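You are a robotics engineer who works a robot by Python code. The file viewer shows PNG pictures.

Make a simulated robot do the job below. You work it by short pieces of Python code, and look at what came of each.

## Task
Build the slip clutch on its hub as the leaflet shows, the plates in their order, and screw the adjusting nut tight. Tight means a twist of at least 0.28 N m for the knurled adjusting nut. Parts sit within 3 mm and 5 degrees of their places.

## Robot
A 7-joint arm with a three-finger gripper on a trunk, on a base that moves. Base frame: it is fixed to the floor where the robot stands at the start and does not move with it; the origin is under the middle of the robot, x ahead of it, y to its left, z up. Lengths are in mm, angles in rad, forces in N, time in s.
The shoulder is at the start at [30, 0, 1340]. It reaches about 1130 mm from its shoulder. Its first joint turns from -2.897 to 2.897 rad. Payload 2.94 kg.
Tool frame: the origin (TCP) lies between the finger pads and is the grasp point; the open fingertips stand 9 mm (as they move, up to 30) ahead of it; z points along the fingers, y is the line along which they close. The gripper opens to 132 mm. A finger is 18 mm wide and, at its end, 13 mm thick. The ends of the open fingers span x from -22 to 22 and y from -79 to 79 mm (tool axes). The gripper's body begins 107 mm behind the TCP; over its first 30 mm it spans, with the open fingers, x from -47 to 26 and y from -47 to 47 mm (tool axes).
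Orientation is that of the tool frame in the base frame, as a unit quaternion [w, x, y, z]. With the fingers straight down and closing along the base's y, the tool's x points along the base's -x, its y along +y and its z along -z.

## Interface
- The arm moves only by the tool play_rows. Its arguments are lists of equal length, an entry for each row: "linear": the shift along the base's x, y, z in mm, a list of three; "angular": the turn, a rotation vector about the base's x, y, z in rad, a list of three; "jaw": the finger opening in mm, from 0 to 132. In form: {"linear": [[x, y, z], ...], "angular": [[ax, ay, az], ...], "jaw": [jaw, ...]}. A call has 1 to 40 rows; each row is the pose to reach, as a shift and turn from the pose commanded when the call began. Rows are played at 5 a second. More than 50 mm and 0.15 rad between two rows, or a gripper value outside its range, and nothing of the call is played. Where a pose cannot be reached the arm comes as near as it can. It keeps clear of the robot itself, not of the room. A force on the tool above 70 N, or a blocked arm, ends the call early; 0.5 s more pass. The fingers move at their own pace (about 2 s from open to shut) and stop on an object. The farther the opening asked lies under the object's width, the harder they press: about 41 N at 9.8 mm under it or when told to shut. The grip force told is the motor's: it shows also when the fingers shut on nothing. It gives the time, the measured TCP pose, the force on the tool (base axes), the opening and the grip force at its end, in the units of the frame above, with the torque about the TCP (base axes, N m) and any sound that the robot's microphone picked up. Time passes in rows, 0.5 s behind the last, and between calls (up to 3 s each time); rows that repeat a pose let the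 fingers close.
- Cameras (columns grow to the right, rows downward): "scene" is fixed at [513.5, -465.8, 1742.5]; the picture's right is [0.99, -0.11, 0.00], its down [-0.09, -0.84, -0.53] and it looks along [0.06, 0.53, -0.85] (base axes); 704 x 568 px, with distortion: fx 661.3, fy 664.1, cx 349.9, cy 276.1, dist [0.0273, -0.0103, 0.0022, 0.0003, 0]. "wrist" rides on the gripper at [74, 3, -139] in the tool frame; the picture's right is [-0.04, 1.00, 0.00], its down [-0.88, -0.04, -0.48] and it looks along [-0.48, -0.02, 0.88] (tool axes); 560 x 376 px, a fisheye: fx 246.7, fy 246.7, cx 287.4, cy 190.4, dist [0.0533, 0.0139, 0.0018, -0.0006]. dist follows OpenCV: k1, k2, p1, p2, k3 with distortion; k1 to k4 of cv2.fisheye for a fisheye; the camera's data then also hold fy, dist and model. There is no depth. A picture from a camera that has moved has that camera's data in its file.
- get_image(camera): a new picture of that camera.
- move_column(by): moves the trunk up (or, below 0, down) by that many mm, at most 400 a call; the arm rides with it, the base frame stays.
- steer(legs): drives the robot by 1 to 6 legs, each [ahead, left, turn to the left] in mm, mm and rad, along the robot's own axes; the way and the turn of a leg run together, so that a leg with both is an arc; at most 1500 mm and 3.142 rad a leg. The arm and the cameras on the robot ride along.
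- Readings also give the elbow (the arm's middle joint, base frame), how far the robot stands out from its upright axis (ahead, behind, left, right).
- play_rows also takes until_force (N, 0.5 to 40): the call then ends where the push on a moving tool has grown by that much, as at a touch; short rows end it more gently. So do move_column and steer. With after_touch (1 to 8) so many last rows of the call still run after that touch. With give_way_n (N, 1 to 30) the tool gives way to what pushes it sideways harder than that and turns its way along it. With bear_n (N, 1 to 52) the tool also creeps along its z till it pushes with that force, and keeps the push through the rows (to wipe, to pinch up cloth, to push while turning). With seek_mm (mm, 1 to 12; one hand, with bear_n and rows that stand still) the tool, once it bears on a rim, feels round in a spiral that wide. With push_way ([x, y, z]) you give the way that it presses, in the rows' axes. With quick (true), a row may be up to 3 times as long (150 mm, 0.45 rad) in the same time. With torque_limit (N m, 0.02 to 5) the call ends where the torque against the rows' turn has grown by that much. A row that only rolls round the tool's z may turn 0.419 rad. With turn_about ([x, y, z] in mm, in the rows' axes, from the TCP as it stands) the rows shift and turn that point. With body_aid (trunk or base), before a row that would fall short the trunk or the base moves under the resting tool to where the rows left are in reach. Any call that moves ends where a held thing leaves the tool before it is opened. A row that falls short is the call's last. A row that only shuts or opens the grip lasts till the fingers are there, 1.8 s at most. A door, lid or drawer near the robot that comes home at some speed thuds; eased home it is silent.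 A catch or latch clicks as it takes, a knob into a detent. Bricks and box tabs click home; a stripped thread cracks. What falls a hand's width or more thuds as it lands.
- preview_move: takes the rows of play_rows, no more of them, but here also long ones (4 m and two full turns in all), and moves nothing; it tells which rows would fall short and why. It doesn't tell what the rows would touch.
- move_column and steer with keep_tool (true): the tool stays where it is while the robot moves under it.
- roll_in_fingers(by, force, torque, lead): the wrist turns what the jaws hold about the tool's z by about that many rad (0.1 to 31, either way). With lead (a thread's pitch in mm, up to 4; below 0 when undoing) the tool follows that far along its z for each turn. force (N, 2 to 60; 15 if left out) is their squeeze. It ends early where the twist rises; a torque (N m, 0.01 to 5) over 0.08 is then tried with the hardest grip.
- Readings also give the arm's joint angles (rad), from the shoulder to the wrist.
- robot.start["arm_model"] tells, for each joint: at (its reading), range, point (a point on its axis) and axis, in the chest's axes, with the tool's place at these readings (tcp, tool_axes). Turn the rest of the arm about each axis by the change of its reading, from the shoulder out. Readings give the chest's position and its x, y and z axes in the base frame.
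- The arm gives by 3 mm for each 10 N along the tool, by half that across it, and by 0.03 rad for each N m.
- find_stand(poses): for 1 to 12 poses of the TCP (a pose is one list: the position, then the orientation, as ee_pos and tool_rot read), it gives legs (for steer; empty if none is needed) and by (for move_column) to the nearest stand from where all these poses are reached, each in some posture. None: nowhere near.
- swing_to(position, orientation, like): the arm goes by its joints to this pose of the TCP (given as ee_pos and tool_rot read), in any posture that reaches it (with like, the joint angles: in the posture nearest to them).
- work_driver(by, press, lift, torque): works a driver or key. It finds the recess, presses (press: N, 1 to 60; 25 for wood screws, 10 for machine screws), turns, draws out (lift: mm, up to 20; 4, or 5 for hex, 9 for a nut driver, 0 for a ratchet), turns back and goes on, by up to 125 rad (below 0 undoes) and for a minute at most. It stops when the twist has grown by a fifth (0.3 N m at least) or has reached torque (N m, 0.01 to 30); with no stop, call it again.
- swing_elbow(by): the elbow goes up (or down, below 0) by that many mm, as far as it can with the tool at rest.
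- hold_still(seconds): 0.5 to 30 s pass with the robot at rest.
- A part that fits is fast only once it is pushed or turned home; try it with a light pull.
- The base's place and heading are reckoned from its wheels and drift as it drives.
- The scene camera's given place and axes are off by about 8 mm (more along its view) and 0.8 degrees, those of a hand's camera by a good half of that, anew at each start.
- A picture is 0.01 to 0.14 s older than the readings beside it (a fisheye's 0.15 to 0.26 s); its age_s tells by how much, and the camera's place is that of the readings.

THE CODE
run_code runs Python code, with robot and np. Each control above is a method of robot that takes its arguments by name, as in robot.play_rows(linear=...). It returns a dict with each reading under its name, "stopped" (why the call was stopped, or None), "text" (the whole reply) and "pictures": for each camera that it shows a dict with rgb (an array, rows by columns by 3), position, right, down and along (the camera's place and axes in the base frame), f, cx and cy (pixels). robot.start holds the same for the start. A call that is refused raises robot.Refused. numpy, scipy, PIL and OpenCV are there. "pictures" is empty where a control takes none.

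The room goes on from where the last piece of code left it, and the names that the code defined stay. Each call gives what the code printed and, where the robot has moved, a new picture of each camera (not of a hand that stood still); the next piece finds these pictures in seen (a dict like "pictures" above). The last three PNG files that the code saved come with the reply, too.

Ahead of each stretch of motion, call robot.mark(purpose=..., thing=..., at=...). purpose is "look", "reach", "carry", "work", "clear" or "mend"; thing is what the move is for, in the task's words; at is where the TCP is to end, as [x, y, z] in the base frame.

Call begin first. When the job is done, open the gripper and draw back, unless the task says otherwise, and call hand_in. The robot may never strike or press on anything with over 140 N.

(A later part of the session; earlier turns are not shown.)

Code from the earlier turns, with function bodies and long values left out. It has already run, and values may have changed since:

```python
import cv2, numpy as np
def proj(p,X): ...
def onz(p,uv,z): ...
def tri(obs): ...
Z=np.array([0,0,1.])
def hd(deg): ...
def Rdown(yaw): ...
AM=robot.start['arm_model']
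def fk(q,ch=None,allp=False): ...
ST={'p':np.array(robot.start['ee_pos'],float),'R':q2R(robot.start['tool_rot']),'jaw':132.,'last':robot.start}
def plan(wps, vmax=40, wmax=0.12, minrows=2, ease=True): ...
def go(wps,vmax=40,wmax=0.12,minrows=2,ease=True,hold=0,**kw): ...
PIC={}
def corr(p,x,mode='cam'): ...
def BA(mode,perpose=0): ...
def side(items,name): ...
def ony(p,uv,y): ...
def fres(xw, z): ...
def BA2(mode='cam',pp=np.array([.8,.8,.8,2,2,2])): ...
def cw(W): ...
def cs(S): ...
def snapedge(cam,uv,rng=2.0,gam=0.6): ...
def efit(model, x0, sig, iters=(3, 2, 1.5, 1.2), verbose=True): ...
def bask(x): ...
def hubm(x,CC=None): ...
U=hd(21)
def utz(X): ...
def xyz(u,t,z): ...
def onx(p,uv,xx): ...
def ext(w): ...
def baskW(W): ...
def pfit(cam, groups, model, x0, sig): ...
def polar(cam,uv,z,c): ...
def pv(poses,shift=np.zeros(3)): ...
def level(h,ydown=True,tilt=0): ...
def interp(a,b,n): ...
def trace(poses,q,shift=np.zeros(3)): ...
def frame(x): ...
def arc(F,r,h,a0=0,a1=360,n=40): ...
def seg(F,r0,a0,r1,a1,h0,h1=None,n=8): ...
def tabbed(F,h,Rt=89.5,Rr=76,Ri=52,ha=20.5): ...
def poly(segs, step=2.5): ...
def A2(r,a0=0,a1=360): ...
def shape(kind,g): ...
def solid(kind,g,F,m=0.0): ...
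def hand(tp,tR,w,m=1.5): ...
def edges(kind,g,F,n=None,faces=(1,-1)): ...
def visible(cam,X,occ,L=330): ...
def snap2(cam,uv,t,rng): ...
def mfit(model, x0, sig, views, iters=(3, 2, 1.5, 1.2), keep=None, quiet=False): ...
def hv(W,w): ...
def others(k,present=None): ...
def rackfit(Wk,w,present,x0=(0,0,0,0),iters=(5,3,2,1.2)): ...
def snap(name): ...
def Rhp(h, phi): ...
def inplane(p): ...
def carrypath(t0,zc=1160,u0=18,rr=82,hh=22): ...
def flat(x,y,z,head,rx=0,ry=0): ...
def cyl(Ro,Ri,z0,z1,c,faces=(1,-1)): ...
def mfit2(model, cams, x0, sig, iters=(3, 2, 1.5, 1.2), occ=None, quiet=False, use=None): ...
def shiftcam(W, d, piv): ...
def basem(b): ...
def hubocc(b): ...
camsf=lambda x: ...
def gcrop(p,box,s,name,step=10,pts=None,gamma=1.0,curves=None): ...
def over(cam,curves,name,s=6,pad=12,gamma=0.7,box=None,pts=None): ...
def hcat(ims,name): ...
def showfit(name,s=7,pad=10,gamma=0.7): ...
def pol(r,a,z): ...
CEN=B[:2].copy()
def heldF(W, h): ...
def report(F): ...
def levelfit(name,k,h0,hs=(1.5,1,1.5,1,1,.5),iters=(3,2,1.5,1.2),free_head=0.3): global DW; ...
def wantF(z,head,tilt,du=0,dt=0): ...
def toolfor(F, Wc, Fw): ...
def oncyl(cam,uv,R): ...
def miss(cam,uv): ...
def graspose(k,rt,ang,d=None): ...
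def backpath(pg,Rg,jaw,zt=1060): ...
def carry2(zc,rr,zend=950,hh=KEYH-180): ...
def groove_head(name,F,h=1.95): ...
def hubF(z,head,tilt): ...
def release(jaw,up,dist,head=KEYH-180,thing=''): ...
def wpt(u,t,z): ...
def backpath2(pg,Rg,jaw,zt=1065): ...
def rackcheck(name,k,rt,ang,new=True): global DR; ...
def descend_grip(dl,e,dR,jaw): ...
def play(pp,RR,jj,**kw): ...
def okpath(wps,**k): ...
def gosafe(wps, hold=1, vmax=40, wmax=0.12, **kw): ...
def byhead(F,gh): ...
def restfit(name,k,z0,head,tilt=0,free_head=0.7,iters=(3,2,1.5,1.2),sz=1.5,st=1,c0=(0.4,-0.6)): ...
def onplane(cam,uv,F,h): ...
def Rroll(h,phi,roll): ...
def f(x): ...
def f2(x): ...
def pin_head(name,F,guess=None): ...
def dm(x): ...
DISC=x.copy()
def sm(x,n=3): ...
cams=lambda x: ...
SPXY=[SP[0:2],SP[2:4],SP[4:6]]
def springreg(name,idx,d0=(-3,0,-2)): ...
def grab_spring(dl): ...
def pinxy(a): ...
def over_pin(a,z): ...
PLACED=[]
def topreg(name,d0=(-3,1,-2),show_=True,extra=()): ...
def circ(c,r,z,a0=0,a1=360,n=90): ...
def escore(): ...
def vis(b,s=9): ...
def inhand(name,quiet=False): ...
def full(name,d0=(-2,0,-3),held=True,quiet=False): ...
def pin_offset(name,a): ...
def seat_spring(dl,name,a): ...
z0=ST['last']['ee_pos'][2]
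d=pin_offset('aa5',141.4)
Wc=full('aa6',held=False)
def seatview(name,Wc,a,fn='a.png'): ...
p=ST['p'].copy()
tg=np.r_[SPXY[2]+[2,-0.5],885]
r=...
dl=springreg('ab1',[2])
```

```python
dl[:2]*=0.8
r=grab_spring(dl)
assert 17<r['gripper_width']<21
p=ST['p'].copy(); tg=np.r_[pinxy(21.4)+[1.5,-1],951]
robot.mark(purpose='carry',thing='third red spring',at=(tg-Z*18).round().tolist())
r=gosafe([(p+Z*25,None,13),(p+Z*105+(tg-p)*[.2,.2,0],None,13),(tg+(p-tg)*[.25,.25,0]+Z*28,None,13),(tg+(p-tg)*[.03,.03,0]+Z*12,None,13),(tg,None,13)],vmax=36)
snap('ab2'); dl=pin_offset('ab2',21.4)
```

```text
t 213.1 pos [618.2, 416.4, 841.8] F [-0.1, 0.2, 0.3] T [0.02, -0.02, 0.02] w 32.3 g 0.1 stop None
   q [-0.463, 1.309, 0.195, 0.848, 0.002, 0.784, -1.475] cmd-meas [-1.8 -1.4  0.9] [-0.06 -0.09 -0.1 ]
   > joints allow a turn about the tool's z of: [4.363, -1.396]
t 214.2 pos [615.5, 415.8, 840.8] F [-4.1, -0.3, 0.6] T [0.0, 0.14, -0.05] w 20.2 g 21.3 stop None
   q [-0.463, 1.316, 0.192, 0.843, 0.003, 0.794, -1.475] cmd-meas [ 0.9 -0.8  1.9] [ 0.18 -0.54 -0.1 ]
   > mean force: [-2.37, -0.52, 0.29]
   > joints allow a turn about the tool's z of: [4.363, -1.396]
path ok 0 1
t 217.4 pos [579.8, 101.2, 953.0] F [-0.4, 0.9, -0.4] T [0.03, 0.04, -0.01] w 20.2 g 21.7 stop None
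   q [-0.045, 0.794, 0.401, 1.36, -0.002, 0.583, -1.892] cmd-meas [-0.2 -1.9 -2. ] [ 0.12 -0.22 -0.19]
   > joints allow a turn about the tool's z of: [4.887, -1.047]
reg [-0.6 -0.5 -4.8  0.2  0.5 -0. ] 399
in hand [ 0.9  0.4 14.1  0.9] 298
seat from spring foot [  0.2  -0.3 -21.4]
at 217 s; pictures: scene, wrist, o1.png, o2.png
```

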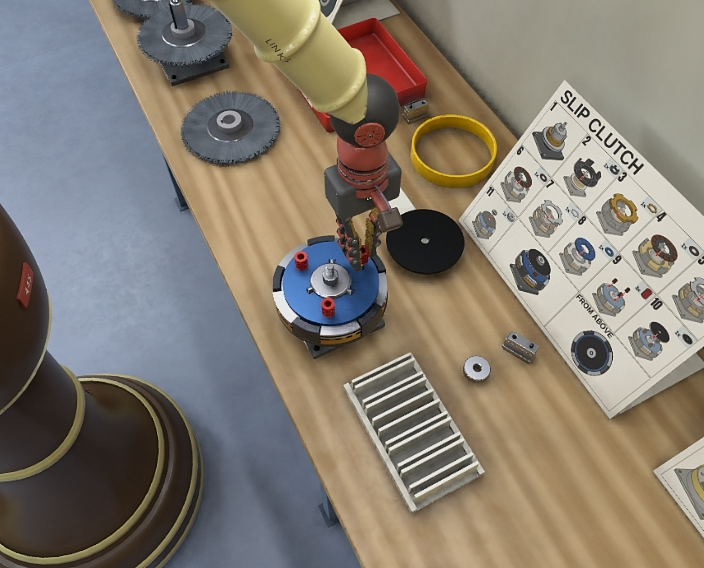

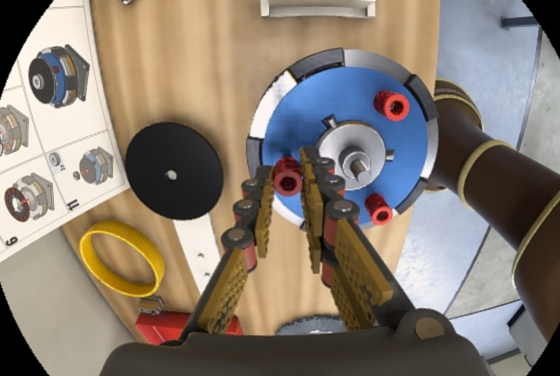

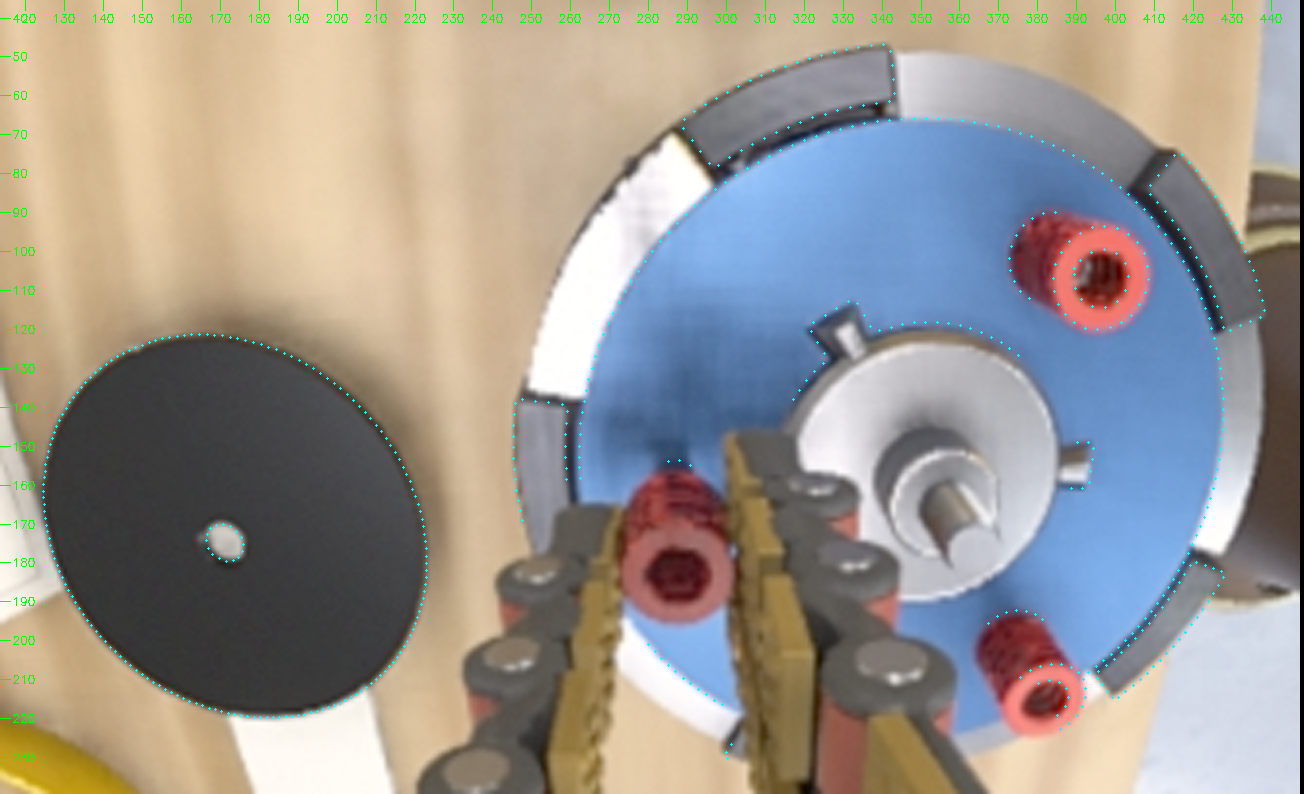

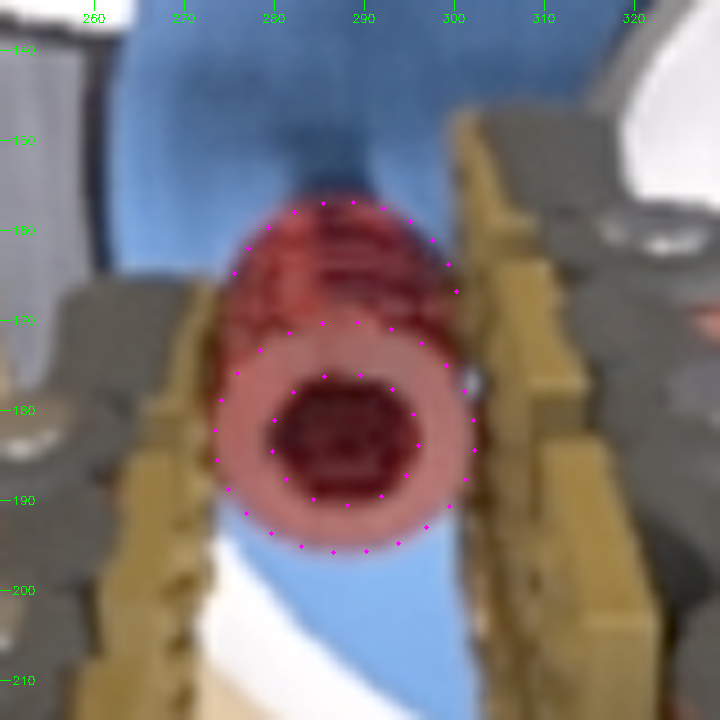

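```python
dl[:2]+=0.8*U[:2]
d=seat_spring(dl,'ab3',21.4)
snap('ab4'); d=pin_offset('ab4',21.4)
```

```text
t 218.4 pos [581.7, 100.8, 945.0] F [-0.1, -0.9, -0.8] T [0.04, 0.01, 0.02] w 20.2 g 21.6 stop None
   q [-0.044, 0.812, 0.401, 1.347, 0.0, 0.579, -1.892] cmd-meas [-1.2 -1.5  0.1] [ 0.12 -0.22 -0.19]
   > joints allow a turn about the tool's z of: [4.887, -1.047]
reg [-2.7  0.4 -3.9  0.2  0.4  0. ] 377
in hand [ 0.9  0.4 14.   0.7] 290
seat from spring foot [ -0.    0.8 -14.7]
t 220.0 pos [579.9, 100.9, 937.4] F [-0.1, -0.7, -0.4] T [0.0, -0.02, 0.01] w 19.6 g 21.9 stop stopped in row 5: the force on the tool changed by as much as was asked; the commanded pose now lies on the row's line, as far along as the tool got
   q [-0.045, 0.82, 0.405, 1.342, 0.0, 0.571, -1.89] cmd-meas [ 0.6 -1.1 -8.5] [ 0.12 -0.22 -0.19]
   > joints allow a turn about the tool's z of: [4.887, -1.047]
   > stopped in row 5: the force on the tool changed by as much as was asked; the commanded pose now lies on the row's line, as far along as the tool got
sank 7.600000000000023
reg [-0.5 -0.1 -5.2  0.3  0.5 -0.1] 379
in hand [ 1.4  0.1 13.2 -0.2] 274
seat from spring foot [-1.1 -0.3 -8. ]
at 220 s; pictures: scene, wrist, o1.png, o2.png
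```

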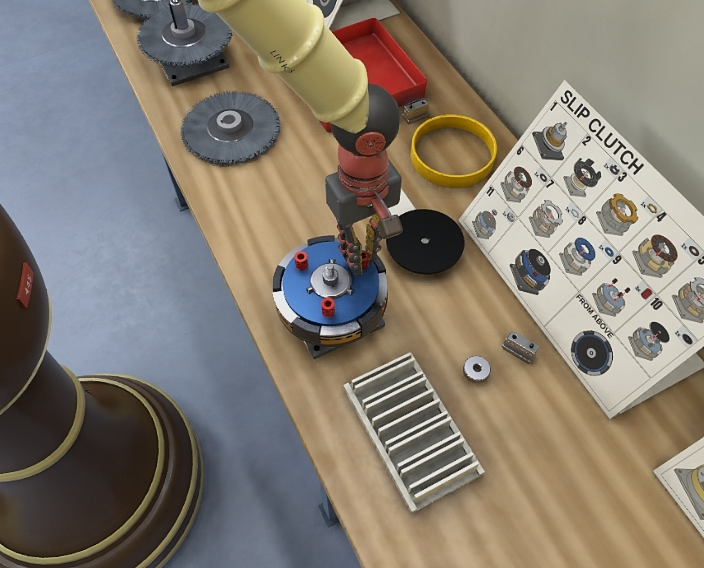

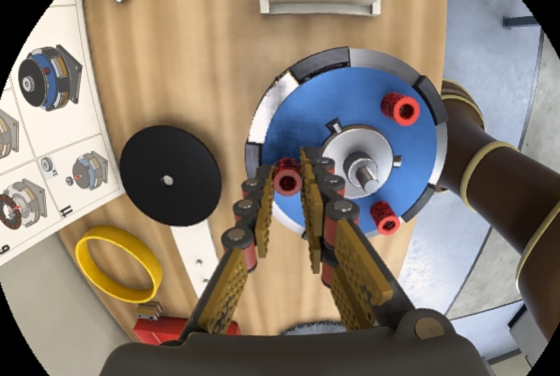

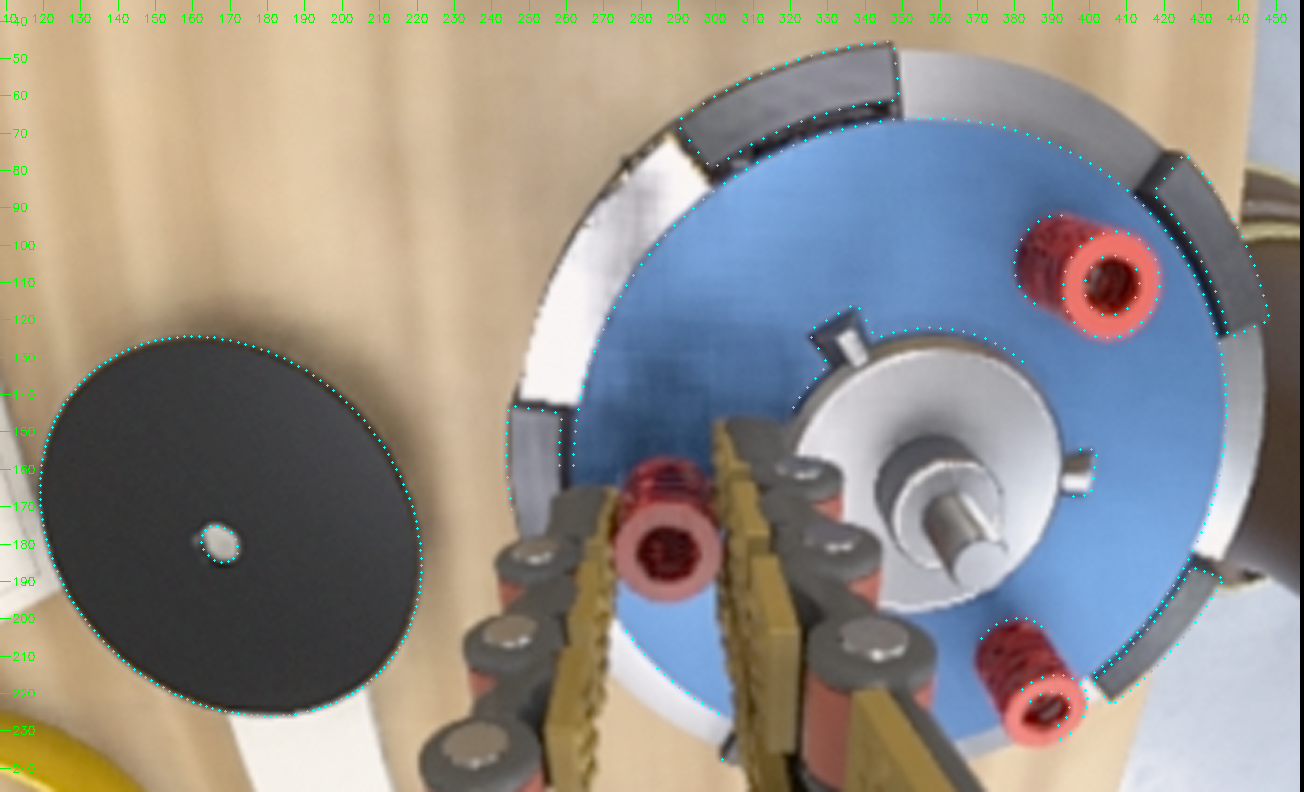

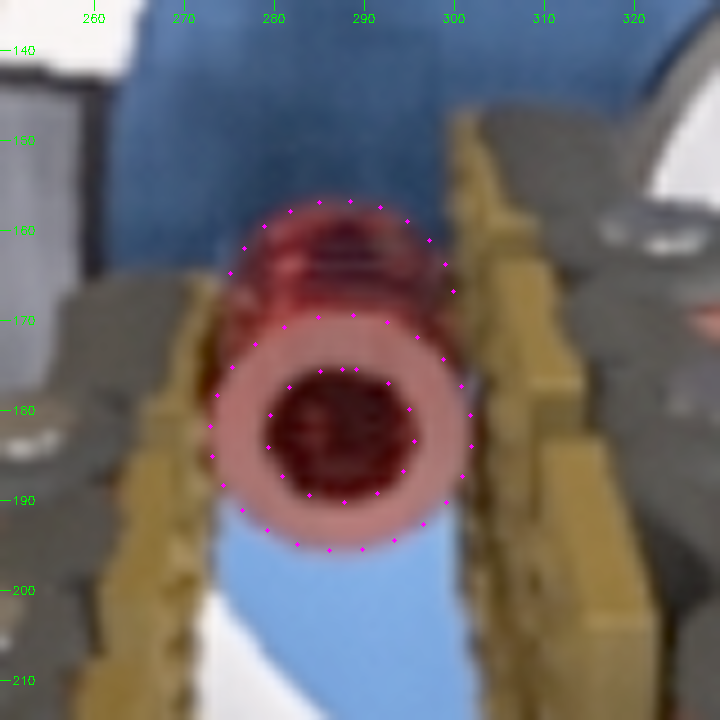

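```python
robot.mark(purpose='clear',thing='third red spring',at=ST['p'].round().tolist())
r=play([ST['p']]*2,[ST['R']]*2,[27]*2)
snap('ab5'); PLACED.append(21.4); Wc=full('ab5',held=False)
seatview('ab5',Wc,21.4)
```

```text
t 220.9 pos [580.0, 101.0, 937.6] F [0.1, -0.6, -0.6] T [0.02, 0.03, 0.02] w 26.3 g 0.1 stop None
   q [-0.045, 0.822, 0.405, 1.34, -0.002, 0.572, -1.888] cmd-meas [-0.1 -0.1 -0.2] [0. 0. 0.]
   > mean force: [-0.04, 0.07, 0.03]
   > joints allow a turn about the tool's z of: [4.887, -1.047]
reg [-0.7 -0.5 -5.2  0.5  0.5 -0.2] 383
at 221 s; pictures: scene, wrist, a.png
```

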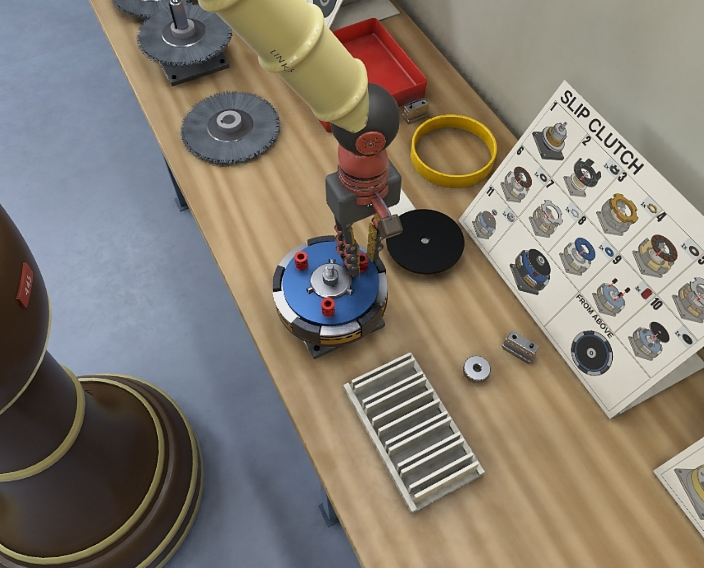

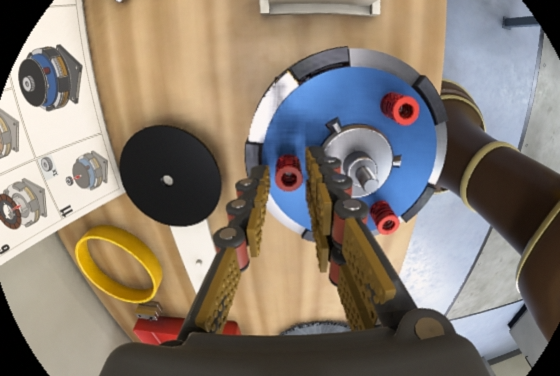

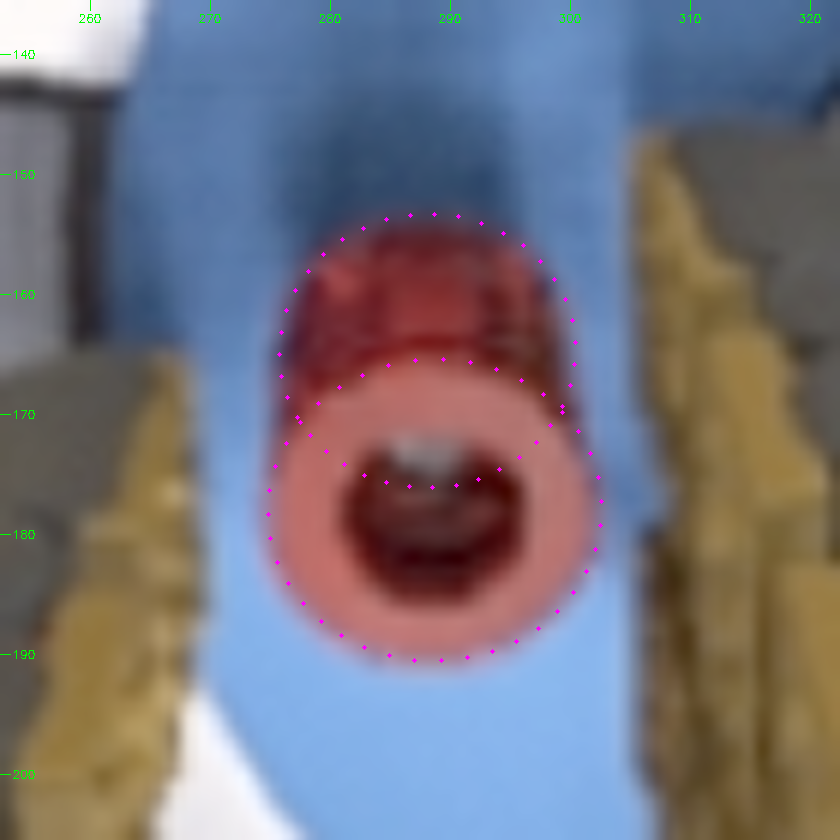

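```python
S=cs(PIC['ab1'][1])
gcrop(S['rgb'],(330,130,480,290),7,'a.png',gamma=.8)
for nm,uv,z in [('wheel c',(230,128),812),('wheel r',(279,130),812),('wheel b',(232,164),812),('strip e1',(343,154),798.5),('strip e2',(368,145),798.5),('strip a',(391,224),798.5),('strip b',(414,209),798.5),('ring l',(411,150),815)]:
    X=onz(S,uv,z); print(nm,X.round(1),np.round(utz(X),1))
print(utz(np.r_[DISC[:2],816]))
print([k for k in PIC])
print(AM['joints'] if 'joints' in AM else AM.keys())
q=np.array(ST['last']['joint angles']); CH=np.array(ST['last']['chest position']); CA=np.array(ST['last']['chest axes'])
p,R,pts=fk(q,allp=True); print(p,ST['last']['ee_pos']); print(np.array(pts).round())
```

```text
wheel c [[362.7 503.4 812. ]] [[ -2.5 454.4 812. ]]
wheel r [[459.1 486.4 812. ]] [[ 81.4 404.  812. ]]
wheel b [[365.7 408.7 812. ]] [[-33.6 365.  812. ]]
strip e1 [[579.3 421.  798.5]] [[170.2 300.  798.5]]
strip e2 [[630.3 438.5 798.5]] [[224.1 298.  798.5]]
strip a [[649.  243.2 798.5]] [[171.6 109.  798.5]]
strip b [[695.5 272.  798.5]] [[225.3 119.2 798.5]]
ring l [[708.7 400.4 815. ]] [[283.6 234.4 815. ]]
[199.863  40.231 816.   ]
['0', 'a', 'b', 'c', 'd', 'e', 'f', 'g', 'h', 'i', 'j', 'k', 'l', 'm', 'n', 'o', 'p', 'q', 'r', 's1', 's2', 's3', 's4', 's5', 't', 'u1', 'u2', 'u3', 'v', 'v1', 'v2', 'v3', 'v4', 'w', 'w1', 'w2', 'w3', 'w4', 'x', 'x2', 'x3', 'y1', 'y2', 'y3', 'y4', 'z1', 'z2', 'z3', 'z4', 'z5', 'z6', 'z7', 'aa1', 'aa2', 'aa3', 'aa4', 'aa5', 'aa6', 'ab1', 'ab2', 'ab3', 'ab4', 'ab5']
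dict_keys(['at', 'range', 'point', 'axis', 'slides', 'tcp', 'tool_axes'])
[578.242 101.743 942.5  ] [580.0, 101.0, 937.6]
[[ -69.   72. 1170.]
 [ -68.   72. 1348.]
 [  96.   80. 1500.]
 [ 320.   91. 1535.]
 [ 427.   96. 1447.]
 [ 578.  103. 1211.]
 [ 578.  102. 1141.]]
at 221 s; pictures: a.png
```

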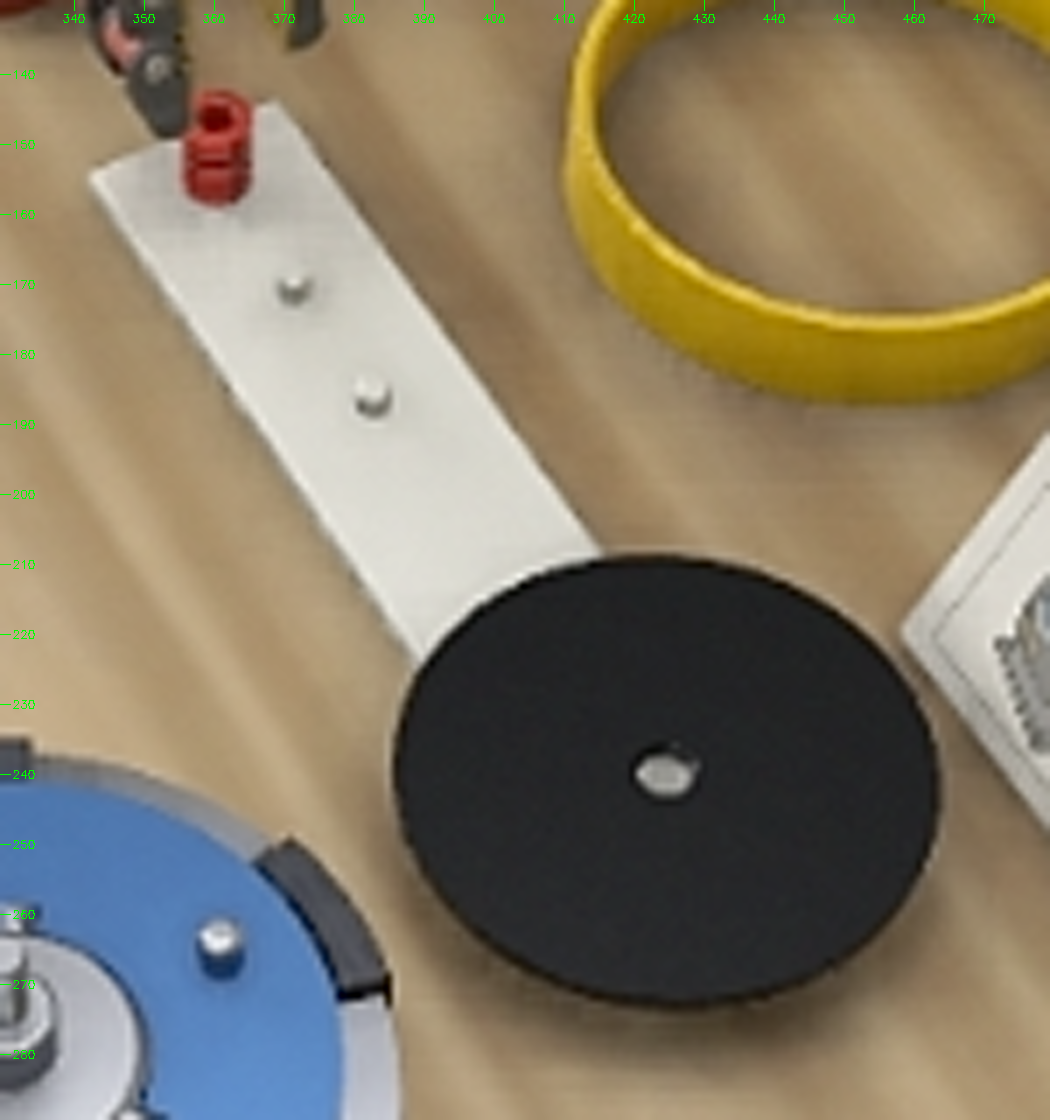

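```python
def handpts(w):
    e=ext(w); P=[]
    for x in (-47,0,26):
        for y in (-47,0,47):
            for z in (-107,-137,-165): P.append((x,y,z))
    for x in (50,100):
        for y in (-22,25):
            for z in (-165,-140,-118): P.append((x,y,z))
    for a in range(0,360,45):
        for z,rr in ((-190,45),(-230,45),(-270,58),(-310,45)): P.append((rr*np.cos(np.radians(a)),rr*np.sin(np.radians(a)),z))
    for s,xs in ((1,(-22,22)),(-1,(-9,9))):
        for x in xs:
            for z,t in ((e,0),(e,12),(e-27,18.5),(e-55,19),(e-88,21)): P.append((x,s*(w/2+t),z))
    return np.array(P,float)
def clear(p,R,w,off=(5,0,6)):
    X=p-np.array(off)+handpts(w)@R.T; rr=np.hypot(*(X[:,:2]-CEN).T)
    d=lambda r0,z0,rr=rr: np.where((rr<r0)|(X[:,2]<z0),np.maximum(rr-r0,X[:,2]-z0),np.hypot(rr-r0,X[:,2]-z0)).min()
    return np.array([min(d(91,889),d(64,913),d(6,931)),X[:,2].min()-795.5,d(68,818,np.hypot(*(X[:,:2]-DISC[:2]).T)),d(78,825,np.hypot(*(X[:,:2]-np.array([783,400])).T)),d(100,830,np.hypot(*(X[:,:2]-np.array([363,503])).T))])
HD=-26; PH=12; RD=Rhp(HD,PH)
def disc_tcp(r,zpt,w=28): return np.r_[DISC[:2],0]-hd(HD)*r+Z*zpt-ext(w)*RD[:,2]-w/2*RD[:,1]
pre=disc_tcp(83,820)+np.array([6,-1,7]); print(pre)
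p=ST['p'].copy()
def mk(dh=0):
    p2=np.array([592,150,985.]); p3=np.array([606,225,965.]); p4=np.array([606,245,915.]); p5=pre+np.array([-2,3,22.])
    return [(p+Z*24,None,27),(p2,Rhp(14,83),28),(p3,Rhp(inplane(p3)+dh,62),28),(p4,Rhp(inplane(p4)+dh-9,42),28),(p5,Rhp(HD+8,20),28),(pre,RD,28)]
for dh in (0,-3,3,-6,6):
    w=mk(dh); print(dh,okpath(w,vmax=38,wmax=.12)[1][:300])
w=mk(0); pp,RR,jj=plan(w,vmax=38,wmax=.12)
tr=trace(list(zip(pp,RR)),np.array(ST['last']['joint angles']),np.array([1.8,-.7,-4.9]))
for a,b,c,t in zip(pp,RR,jj,tr): print(a.round(),clear(a,b,c).round(),t.round(2))
```

```text
[607.76  236.133 846.92 ]
0 every row is in reach
-3 would fall short: row 8 (row 8: joint 3 at its end (1 is at the shoulder); short by 6.0 mm and 0.035 rad; another posture of the arm reaches the last pose; with body_aid the robot looks for a place from which the rows are in reach)
3 every row is in reach
-6 every row is in reach
6 every row is in reach
[580. 101. 954.] [  5. 122. 115. 276. 342.] [-0.04  0.8   0.4   1.35  0.    0.59 -1.89  0.  ]
[583. 111. 973.] [ 23. 141. 130. 274. 338.] [-0.06  0.75  0.41  1.39  0.02  0.56 -1.86  0.  ]
[592. 150. 985.] [ 33. 151. 136. 247. 313.] [-0.11  0.71  0.42  1.42  0.04  0.47 -1.74  0.  ]
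[598. 178. 982.] [ 38. 146. 134. 223. 293.] [-0.15  0.67  0.46  1.46  0.07  0.31 -1.72  0.  ]
[603. 204. 976.] [ 51. 137. 122. 201. 274.] [-0.19  0.65  0.5   1.49  0.1   0.14 -1.71  0.  ]
[606. 223. 967.] [ 57. 127. 110. 185. 260.] [-0.22  0.67  0.49  1.55 -0.06 -0.05 -1.51  0.01]
[606. 233. 955.] [ 60. 114.  98. 174. 249.] [-0.25  0.69  0.52  1.59  0.15 -0.23 -1.67  0.  ]
[606. 240. 938.] [ 57.  97.  81. 162. 226.] [-0.28  0.72  0.56  1.58  0.21 -0.42 -1.66  0.  ]
[606. 245. 921.] [ 55.  80.  65. 152. 201.] [-0.3   0.77  0.61  1.56  0.25 -0.6  -1.64  0.  ]
[606. 245. 909.] [ 46.  68.  54. 145. 182.] [-0.34  0.82  0.63  1.54  0.35 -0.74 -1.65  0.  ]
[606. 244. 899.] [ 33.  59.  46. 141. 165.] [-0.38  0.87  0.65  1.5   0.48 -0.85 -1.66  0.  ]
[606. 243. 890.] [ 32.  51.  39. 138. 145.] [-0.43  0.93  0.65  1.45  0.6  -0.95 -1.66  0.  ]
[606. 241. 882.] [ 23.  43.  33. 136. 123.] [-0.47  1.    0.65  1.4   0.72 -1.05 -1.66  0.  ]
[606. 240. 872.] [ 28.  35.  27. 135. 105.] [-0.5   1.07  0.64  1.33  0.83 -1.13 -1.65  0.  ]
[606. 238. 860.] [ 36.  25.  22. 135.  68.] [-0.54  1.17  0.61  1.24  0.95 -1.21 -1.67  0.  ]
[607. 237. 851.] [ 39.  17.  18. 136.  41.] [-0.56  1.24  0.59  1.17  1.02 -1.26 -1.69  0.  ]
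[608. 236. 847.] [ 42.  13.  17. 136.  29.] [-0.57  1.28  0.58  1.14  1.05 -1.28 -1.7   0.  ]
at 221 s; pictures: scene, wrist
```

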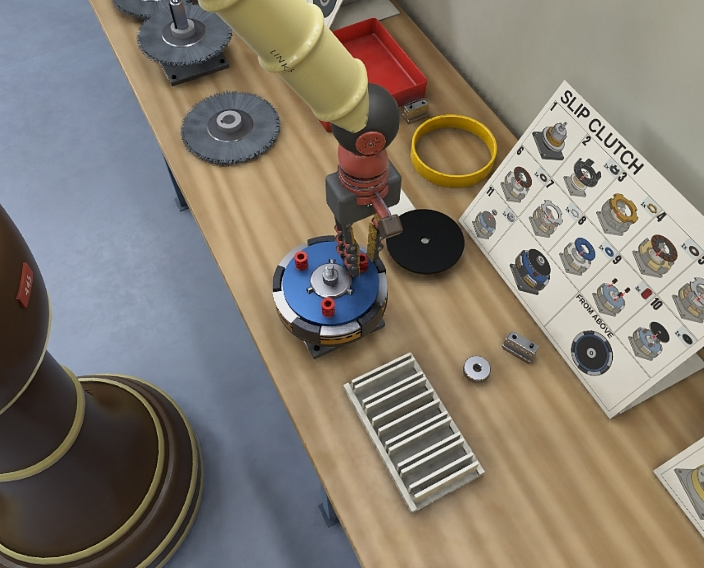

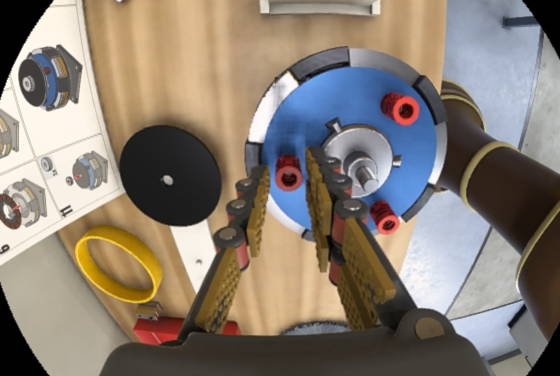

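```python
robot.mark(purpose='reach',thing='black disc',at=(disc_tcp(51,814)+np.array([6,-1,7])).round().tolist())
r=gosafe(mk(1),vmax=38,wmax=.115)
snap('ac1'); W,S=PIC['ac1']
gcrop(W['rgb'],(180,40,400,260),5,'a.png',gamma=.7)
gcrop(S['rgb'],(330,170,480,290),7,'b.png',gamma=.8)
```

```text
path ok 0 1
t 225.6 pos [609.1, 237.5, 847.4] F [0.2, 0.6, 0.1] T [0.03, -0.01, 0.0] w 27.7 g 0.2 stop None
   q [-0.564, 1.005, 1.096, 0.74, 1.096, -1.22, -1.84] cmd-meas [-1.3 -1.4 -0.5] [0.09 0.25 0.33]
   > joints allow a turn about the tool's z of: [5.061, -1.222]
at 226 s; pictures: scene, wrist, a.png, b.png
```

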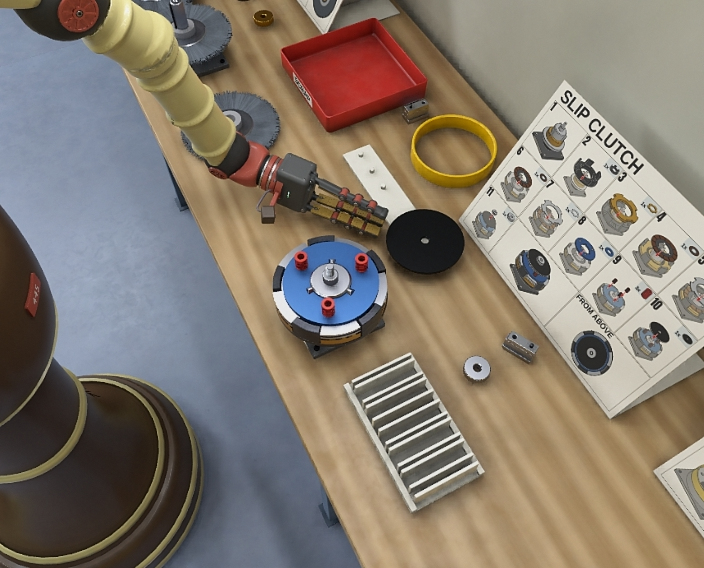

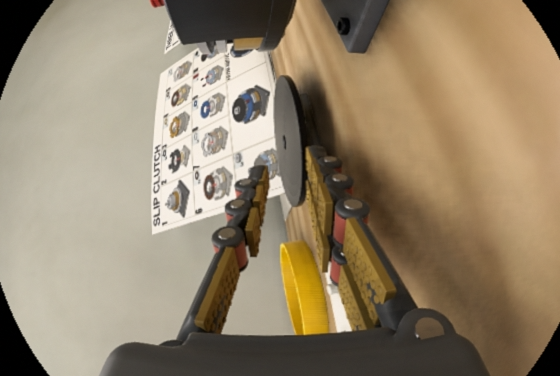

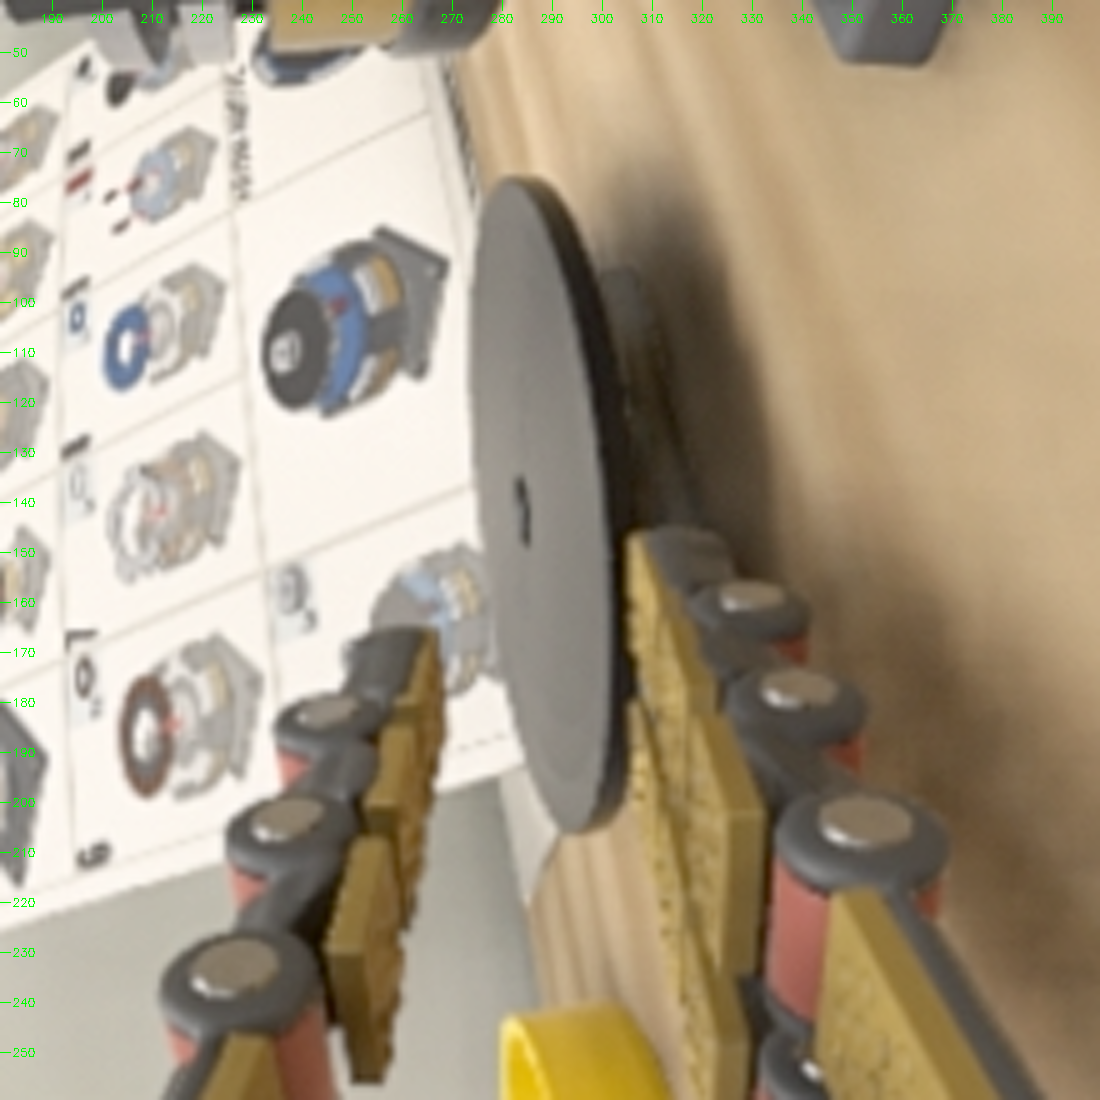

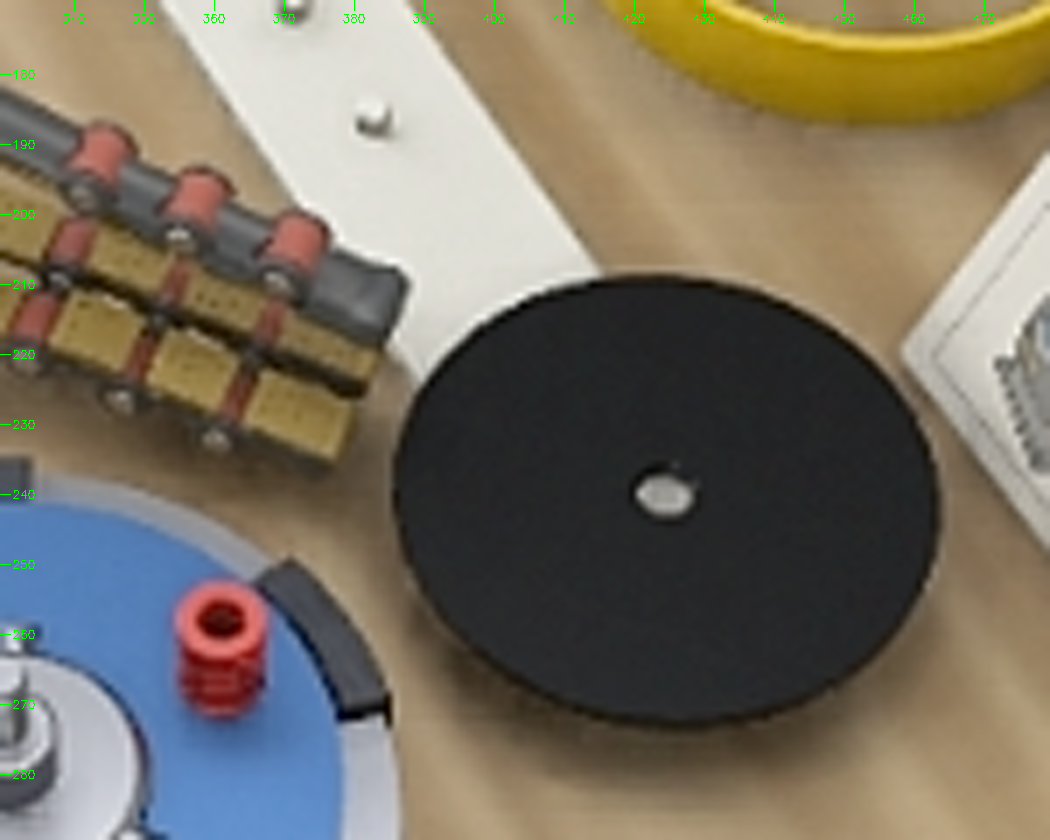

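```python
def discreg(name,x0=None,free=False):
    W=cw(PIC[name][0]);S=cs(PIC[name][1]); w=W['w']
    cams=lambda x:[S,shiftcam(W,x[:6],W['tp'])]
    model=lambda x:[('ring',[x[10],6.5,x[9]],flat(x[6],x[7],x[8],0))]
    best=None
    for dz in (-3,0,3):
      for dx in (-3,0,3):
        x=mfit2(model,cams,np.r_[-6+dx,0,-7+dz,0,0,0,DISC[0],DISC[1],816,4,67.8],[3,3,3,.4,.4,.4,1,1,1,1,.3],iters=(3,2,1.2,1),occ=lambda x:[[hv(cams(x)[1],w)]]*2,quiet=True)
        v=mfit.vis; mfit.vis=v[1:]; sc=escore()
        if best is None or sc>best[0]: best=(sc,x,v)
    x=best[1]; mfit.vis=best[2]; print(x.round(1),best[0]); return x,cams(x)[1],S
x,Wc,S=discreg('ac1')
w=Wc['w']; e=ext(w)
L=np.array([(22,w/2,e),(4,w/2,e),(-4,w/2,e),(-22,w/2,e),(22,w/2+12,e),(9,-w/2,e),(-9,-w/2,e),(9,-w/2-12,e),(-9,-w/2-12,e),(22,w/2+18.5,e-27)])
X=Wc['tp']+L@Wc['tR'].T
print(X.round(1)); print(Wc['tp'],Wc['tR'])
gcrop(Wc['rgb'],(240,65,350,215),8,'a.png',gamma=.6,pts=proj(Wc,X),curves=[proj(*mfit.vis[1])])
gcrop(S['rgb'],(340,190,470,280),9,'b.png',gamma=.7,pts=proj(S,X),curves=[proj(*mfit.vis[0])])
print(tri([(Wc,(305.3,147)),(S,(377,235))]))
```

```text
[-10.    0.9  -9.2   0.2   0.2   0.1 699.9 188.9 816.3   0.   68.5] 371.168
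[[613.6 207.5 817.7]
 [621.5 223.7 817.7]
 [625.1 230.8 817.7]
 [633.  247.  817.8]
 [611.4 208.6 806. ]
 [624.5 216.6 844.8]
 [632.4 232.8 844.8]
 [626.8 215.5 856.5]
 [634.7 231.7 856.6]
 [586.4 220.8 805.3]]
[599.596 238.834 837.54 ] [[-0.44  -0.187  0.878]
 [-0.898  0.093 -0.43 ]
 [-0.001 -0.978 -0.209]]
(array([618.666, 208.252, 817.073]), [array([-0.4,  0.6]), array([-0.1,  0.3])])
at 226 s; pictures: a.png, b.png
```

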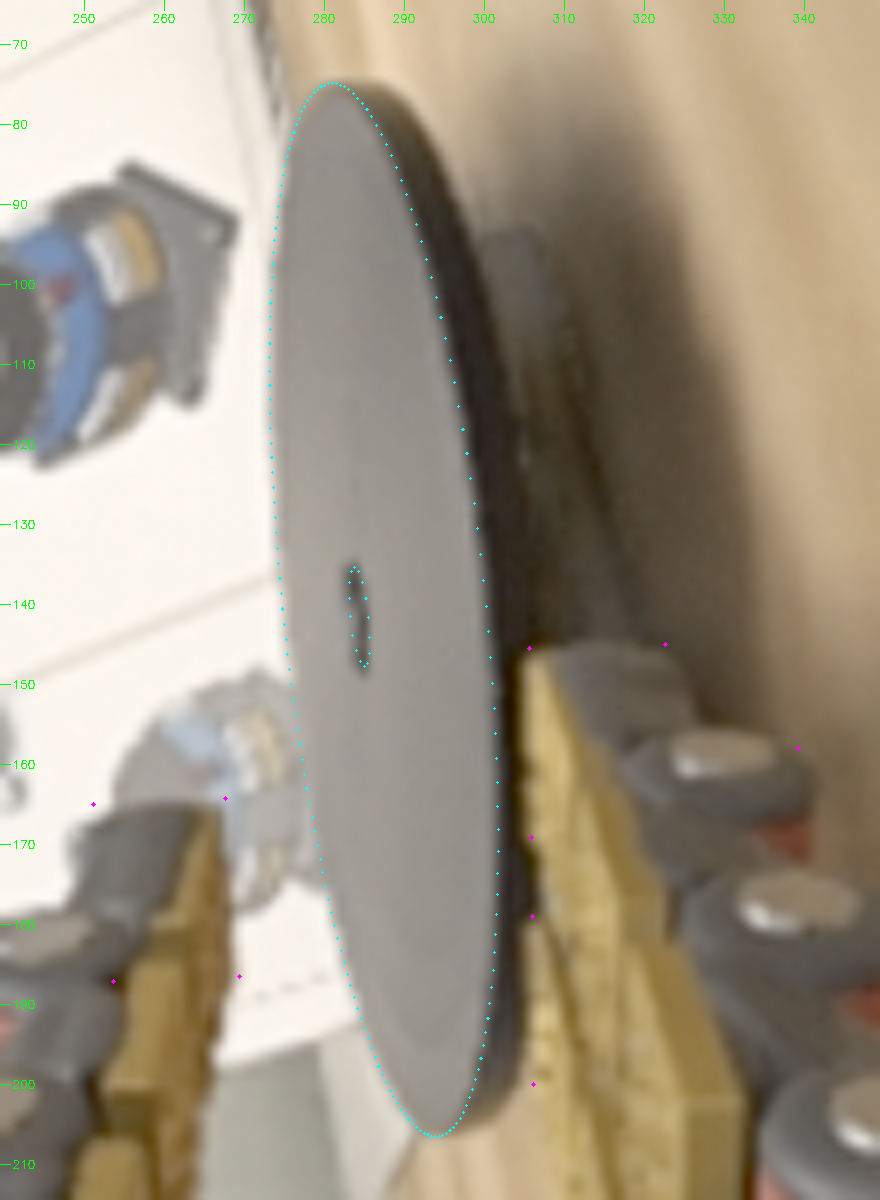

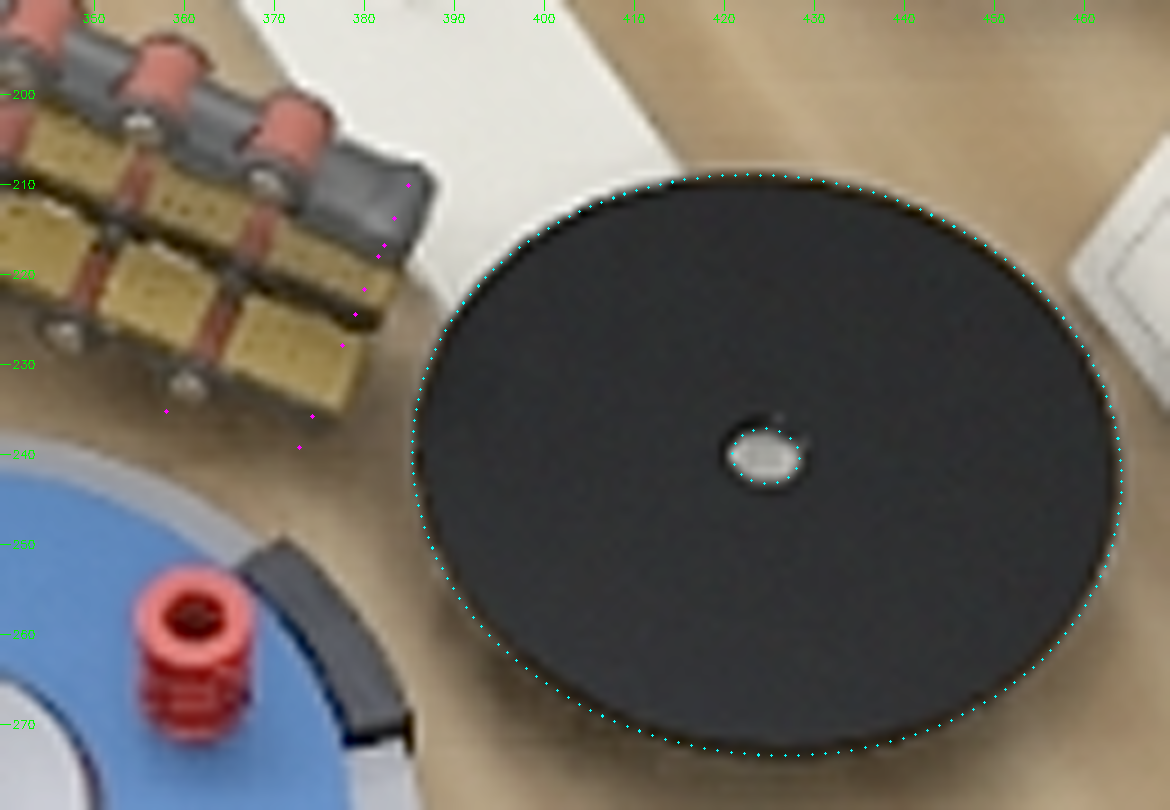

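```python
W=cw(PIC['ac1'][0]);S=cs(PIC['ac1'][1])
cams=lambda x:[S,shiftcam(W,x[:6],W['tp'])]
model=lambda x:[('ring',[x[10],6.5,x[9]],flat(x[6],x[7],x[8],0))]
x=mfit2(model,cams,np.r_[-6.5,0,-7.5,0.2,0.2,0,DISC[0],DISC[1],816,4,67.6],[1,2,2,.4,.4,.4,1,1,1,.1,.1],iters=(2,1.5,1.2,1),occ=lambda x:[[hv(cams(x)[1],w)]]*2)
Wc=cams(x)[1]; X=Wc['tp']+L@Wc['tR'].T
print(X.round(1)); print(Wc['tp'])
gcrop(Wc['rgb'],(240,65,350,215),8,'a.png',gamma=.6,pts=proj(Wc,X),curves=[proj(*mfit.vis[1])])
gcrop(S['rgb'],(340,190,470,280),9,'b.png',gamma=.7,pts=proj(S,X),curves=[proj(*mfit.vis[0])])
# bench height: base plate corner / strip seen from the side
gcrop(Wc['rgb'],(285,80,335,160),14,'c.png',gamma=.45)
```

```text
mfit [ -6.9   0.1  -7.6   0.2   0.2  -0.1 699.7 188.4 816.5   4.   67.7] 
  sd [0.5 0.8 0.7 0.1 0.1 0.4 0.2 0.5 0.7 0.1 0.1] med px 0.17 n 431
[[616.7 206.7 819.3]
 [624.6 222.9 819.3]
 [628.2 230.  819.3]
 [636.1 246.2 819.4]
 [614.5 207.8 807.6]
 [627.6 215.8 846.4]
 [635.6 231.9 846.4]
 [629.9 214.7 858.2]
 [637.8 230.8 858.2]
 [589.5 220.1 806.9]]
[602.734 238.092 839.132]
at 226 s; pictures: a.png, b.png, c.png
```

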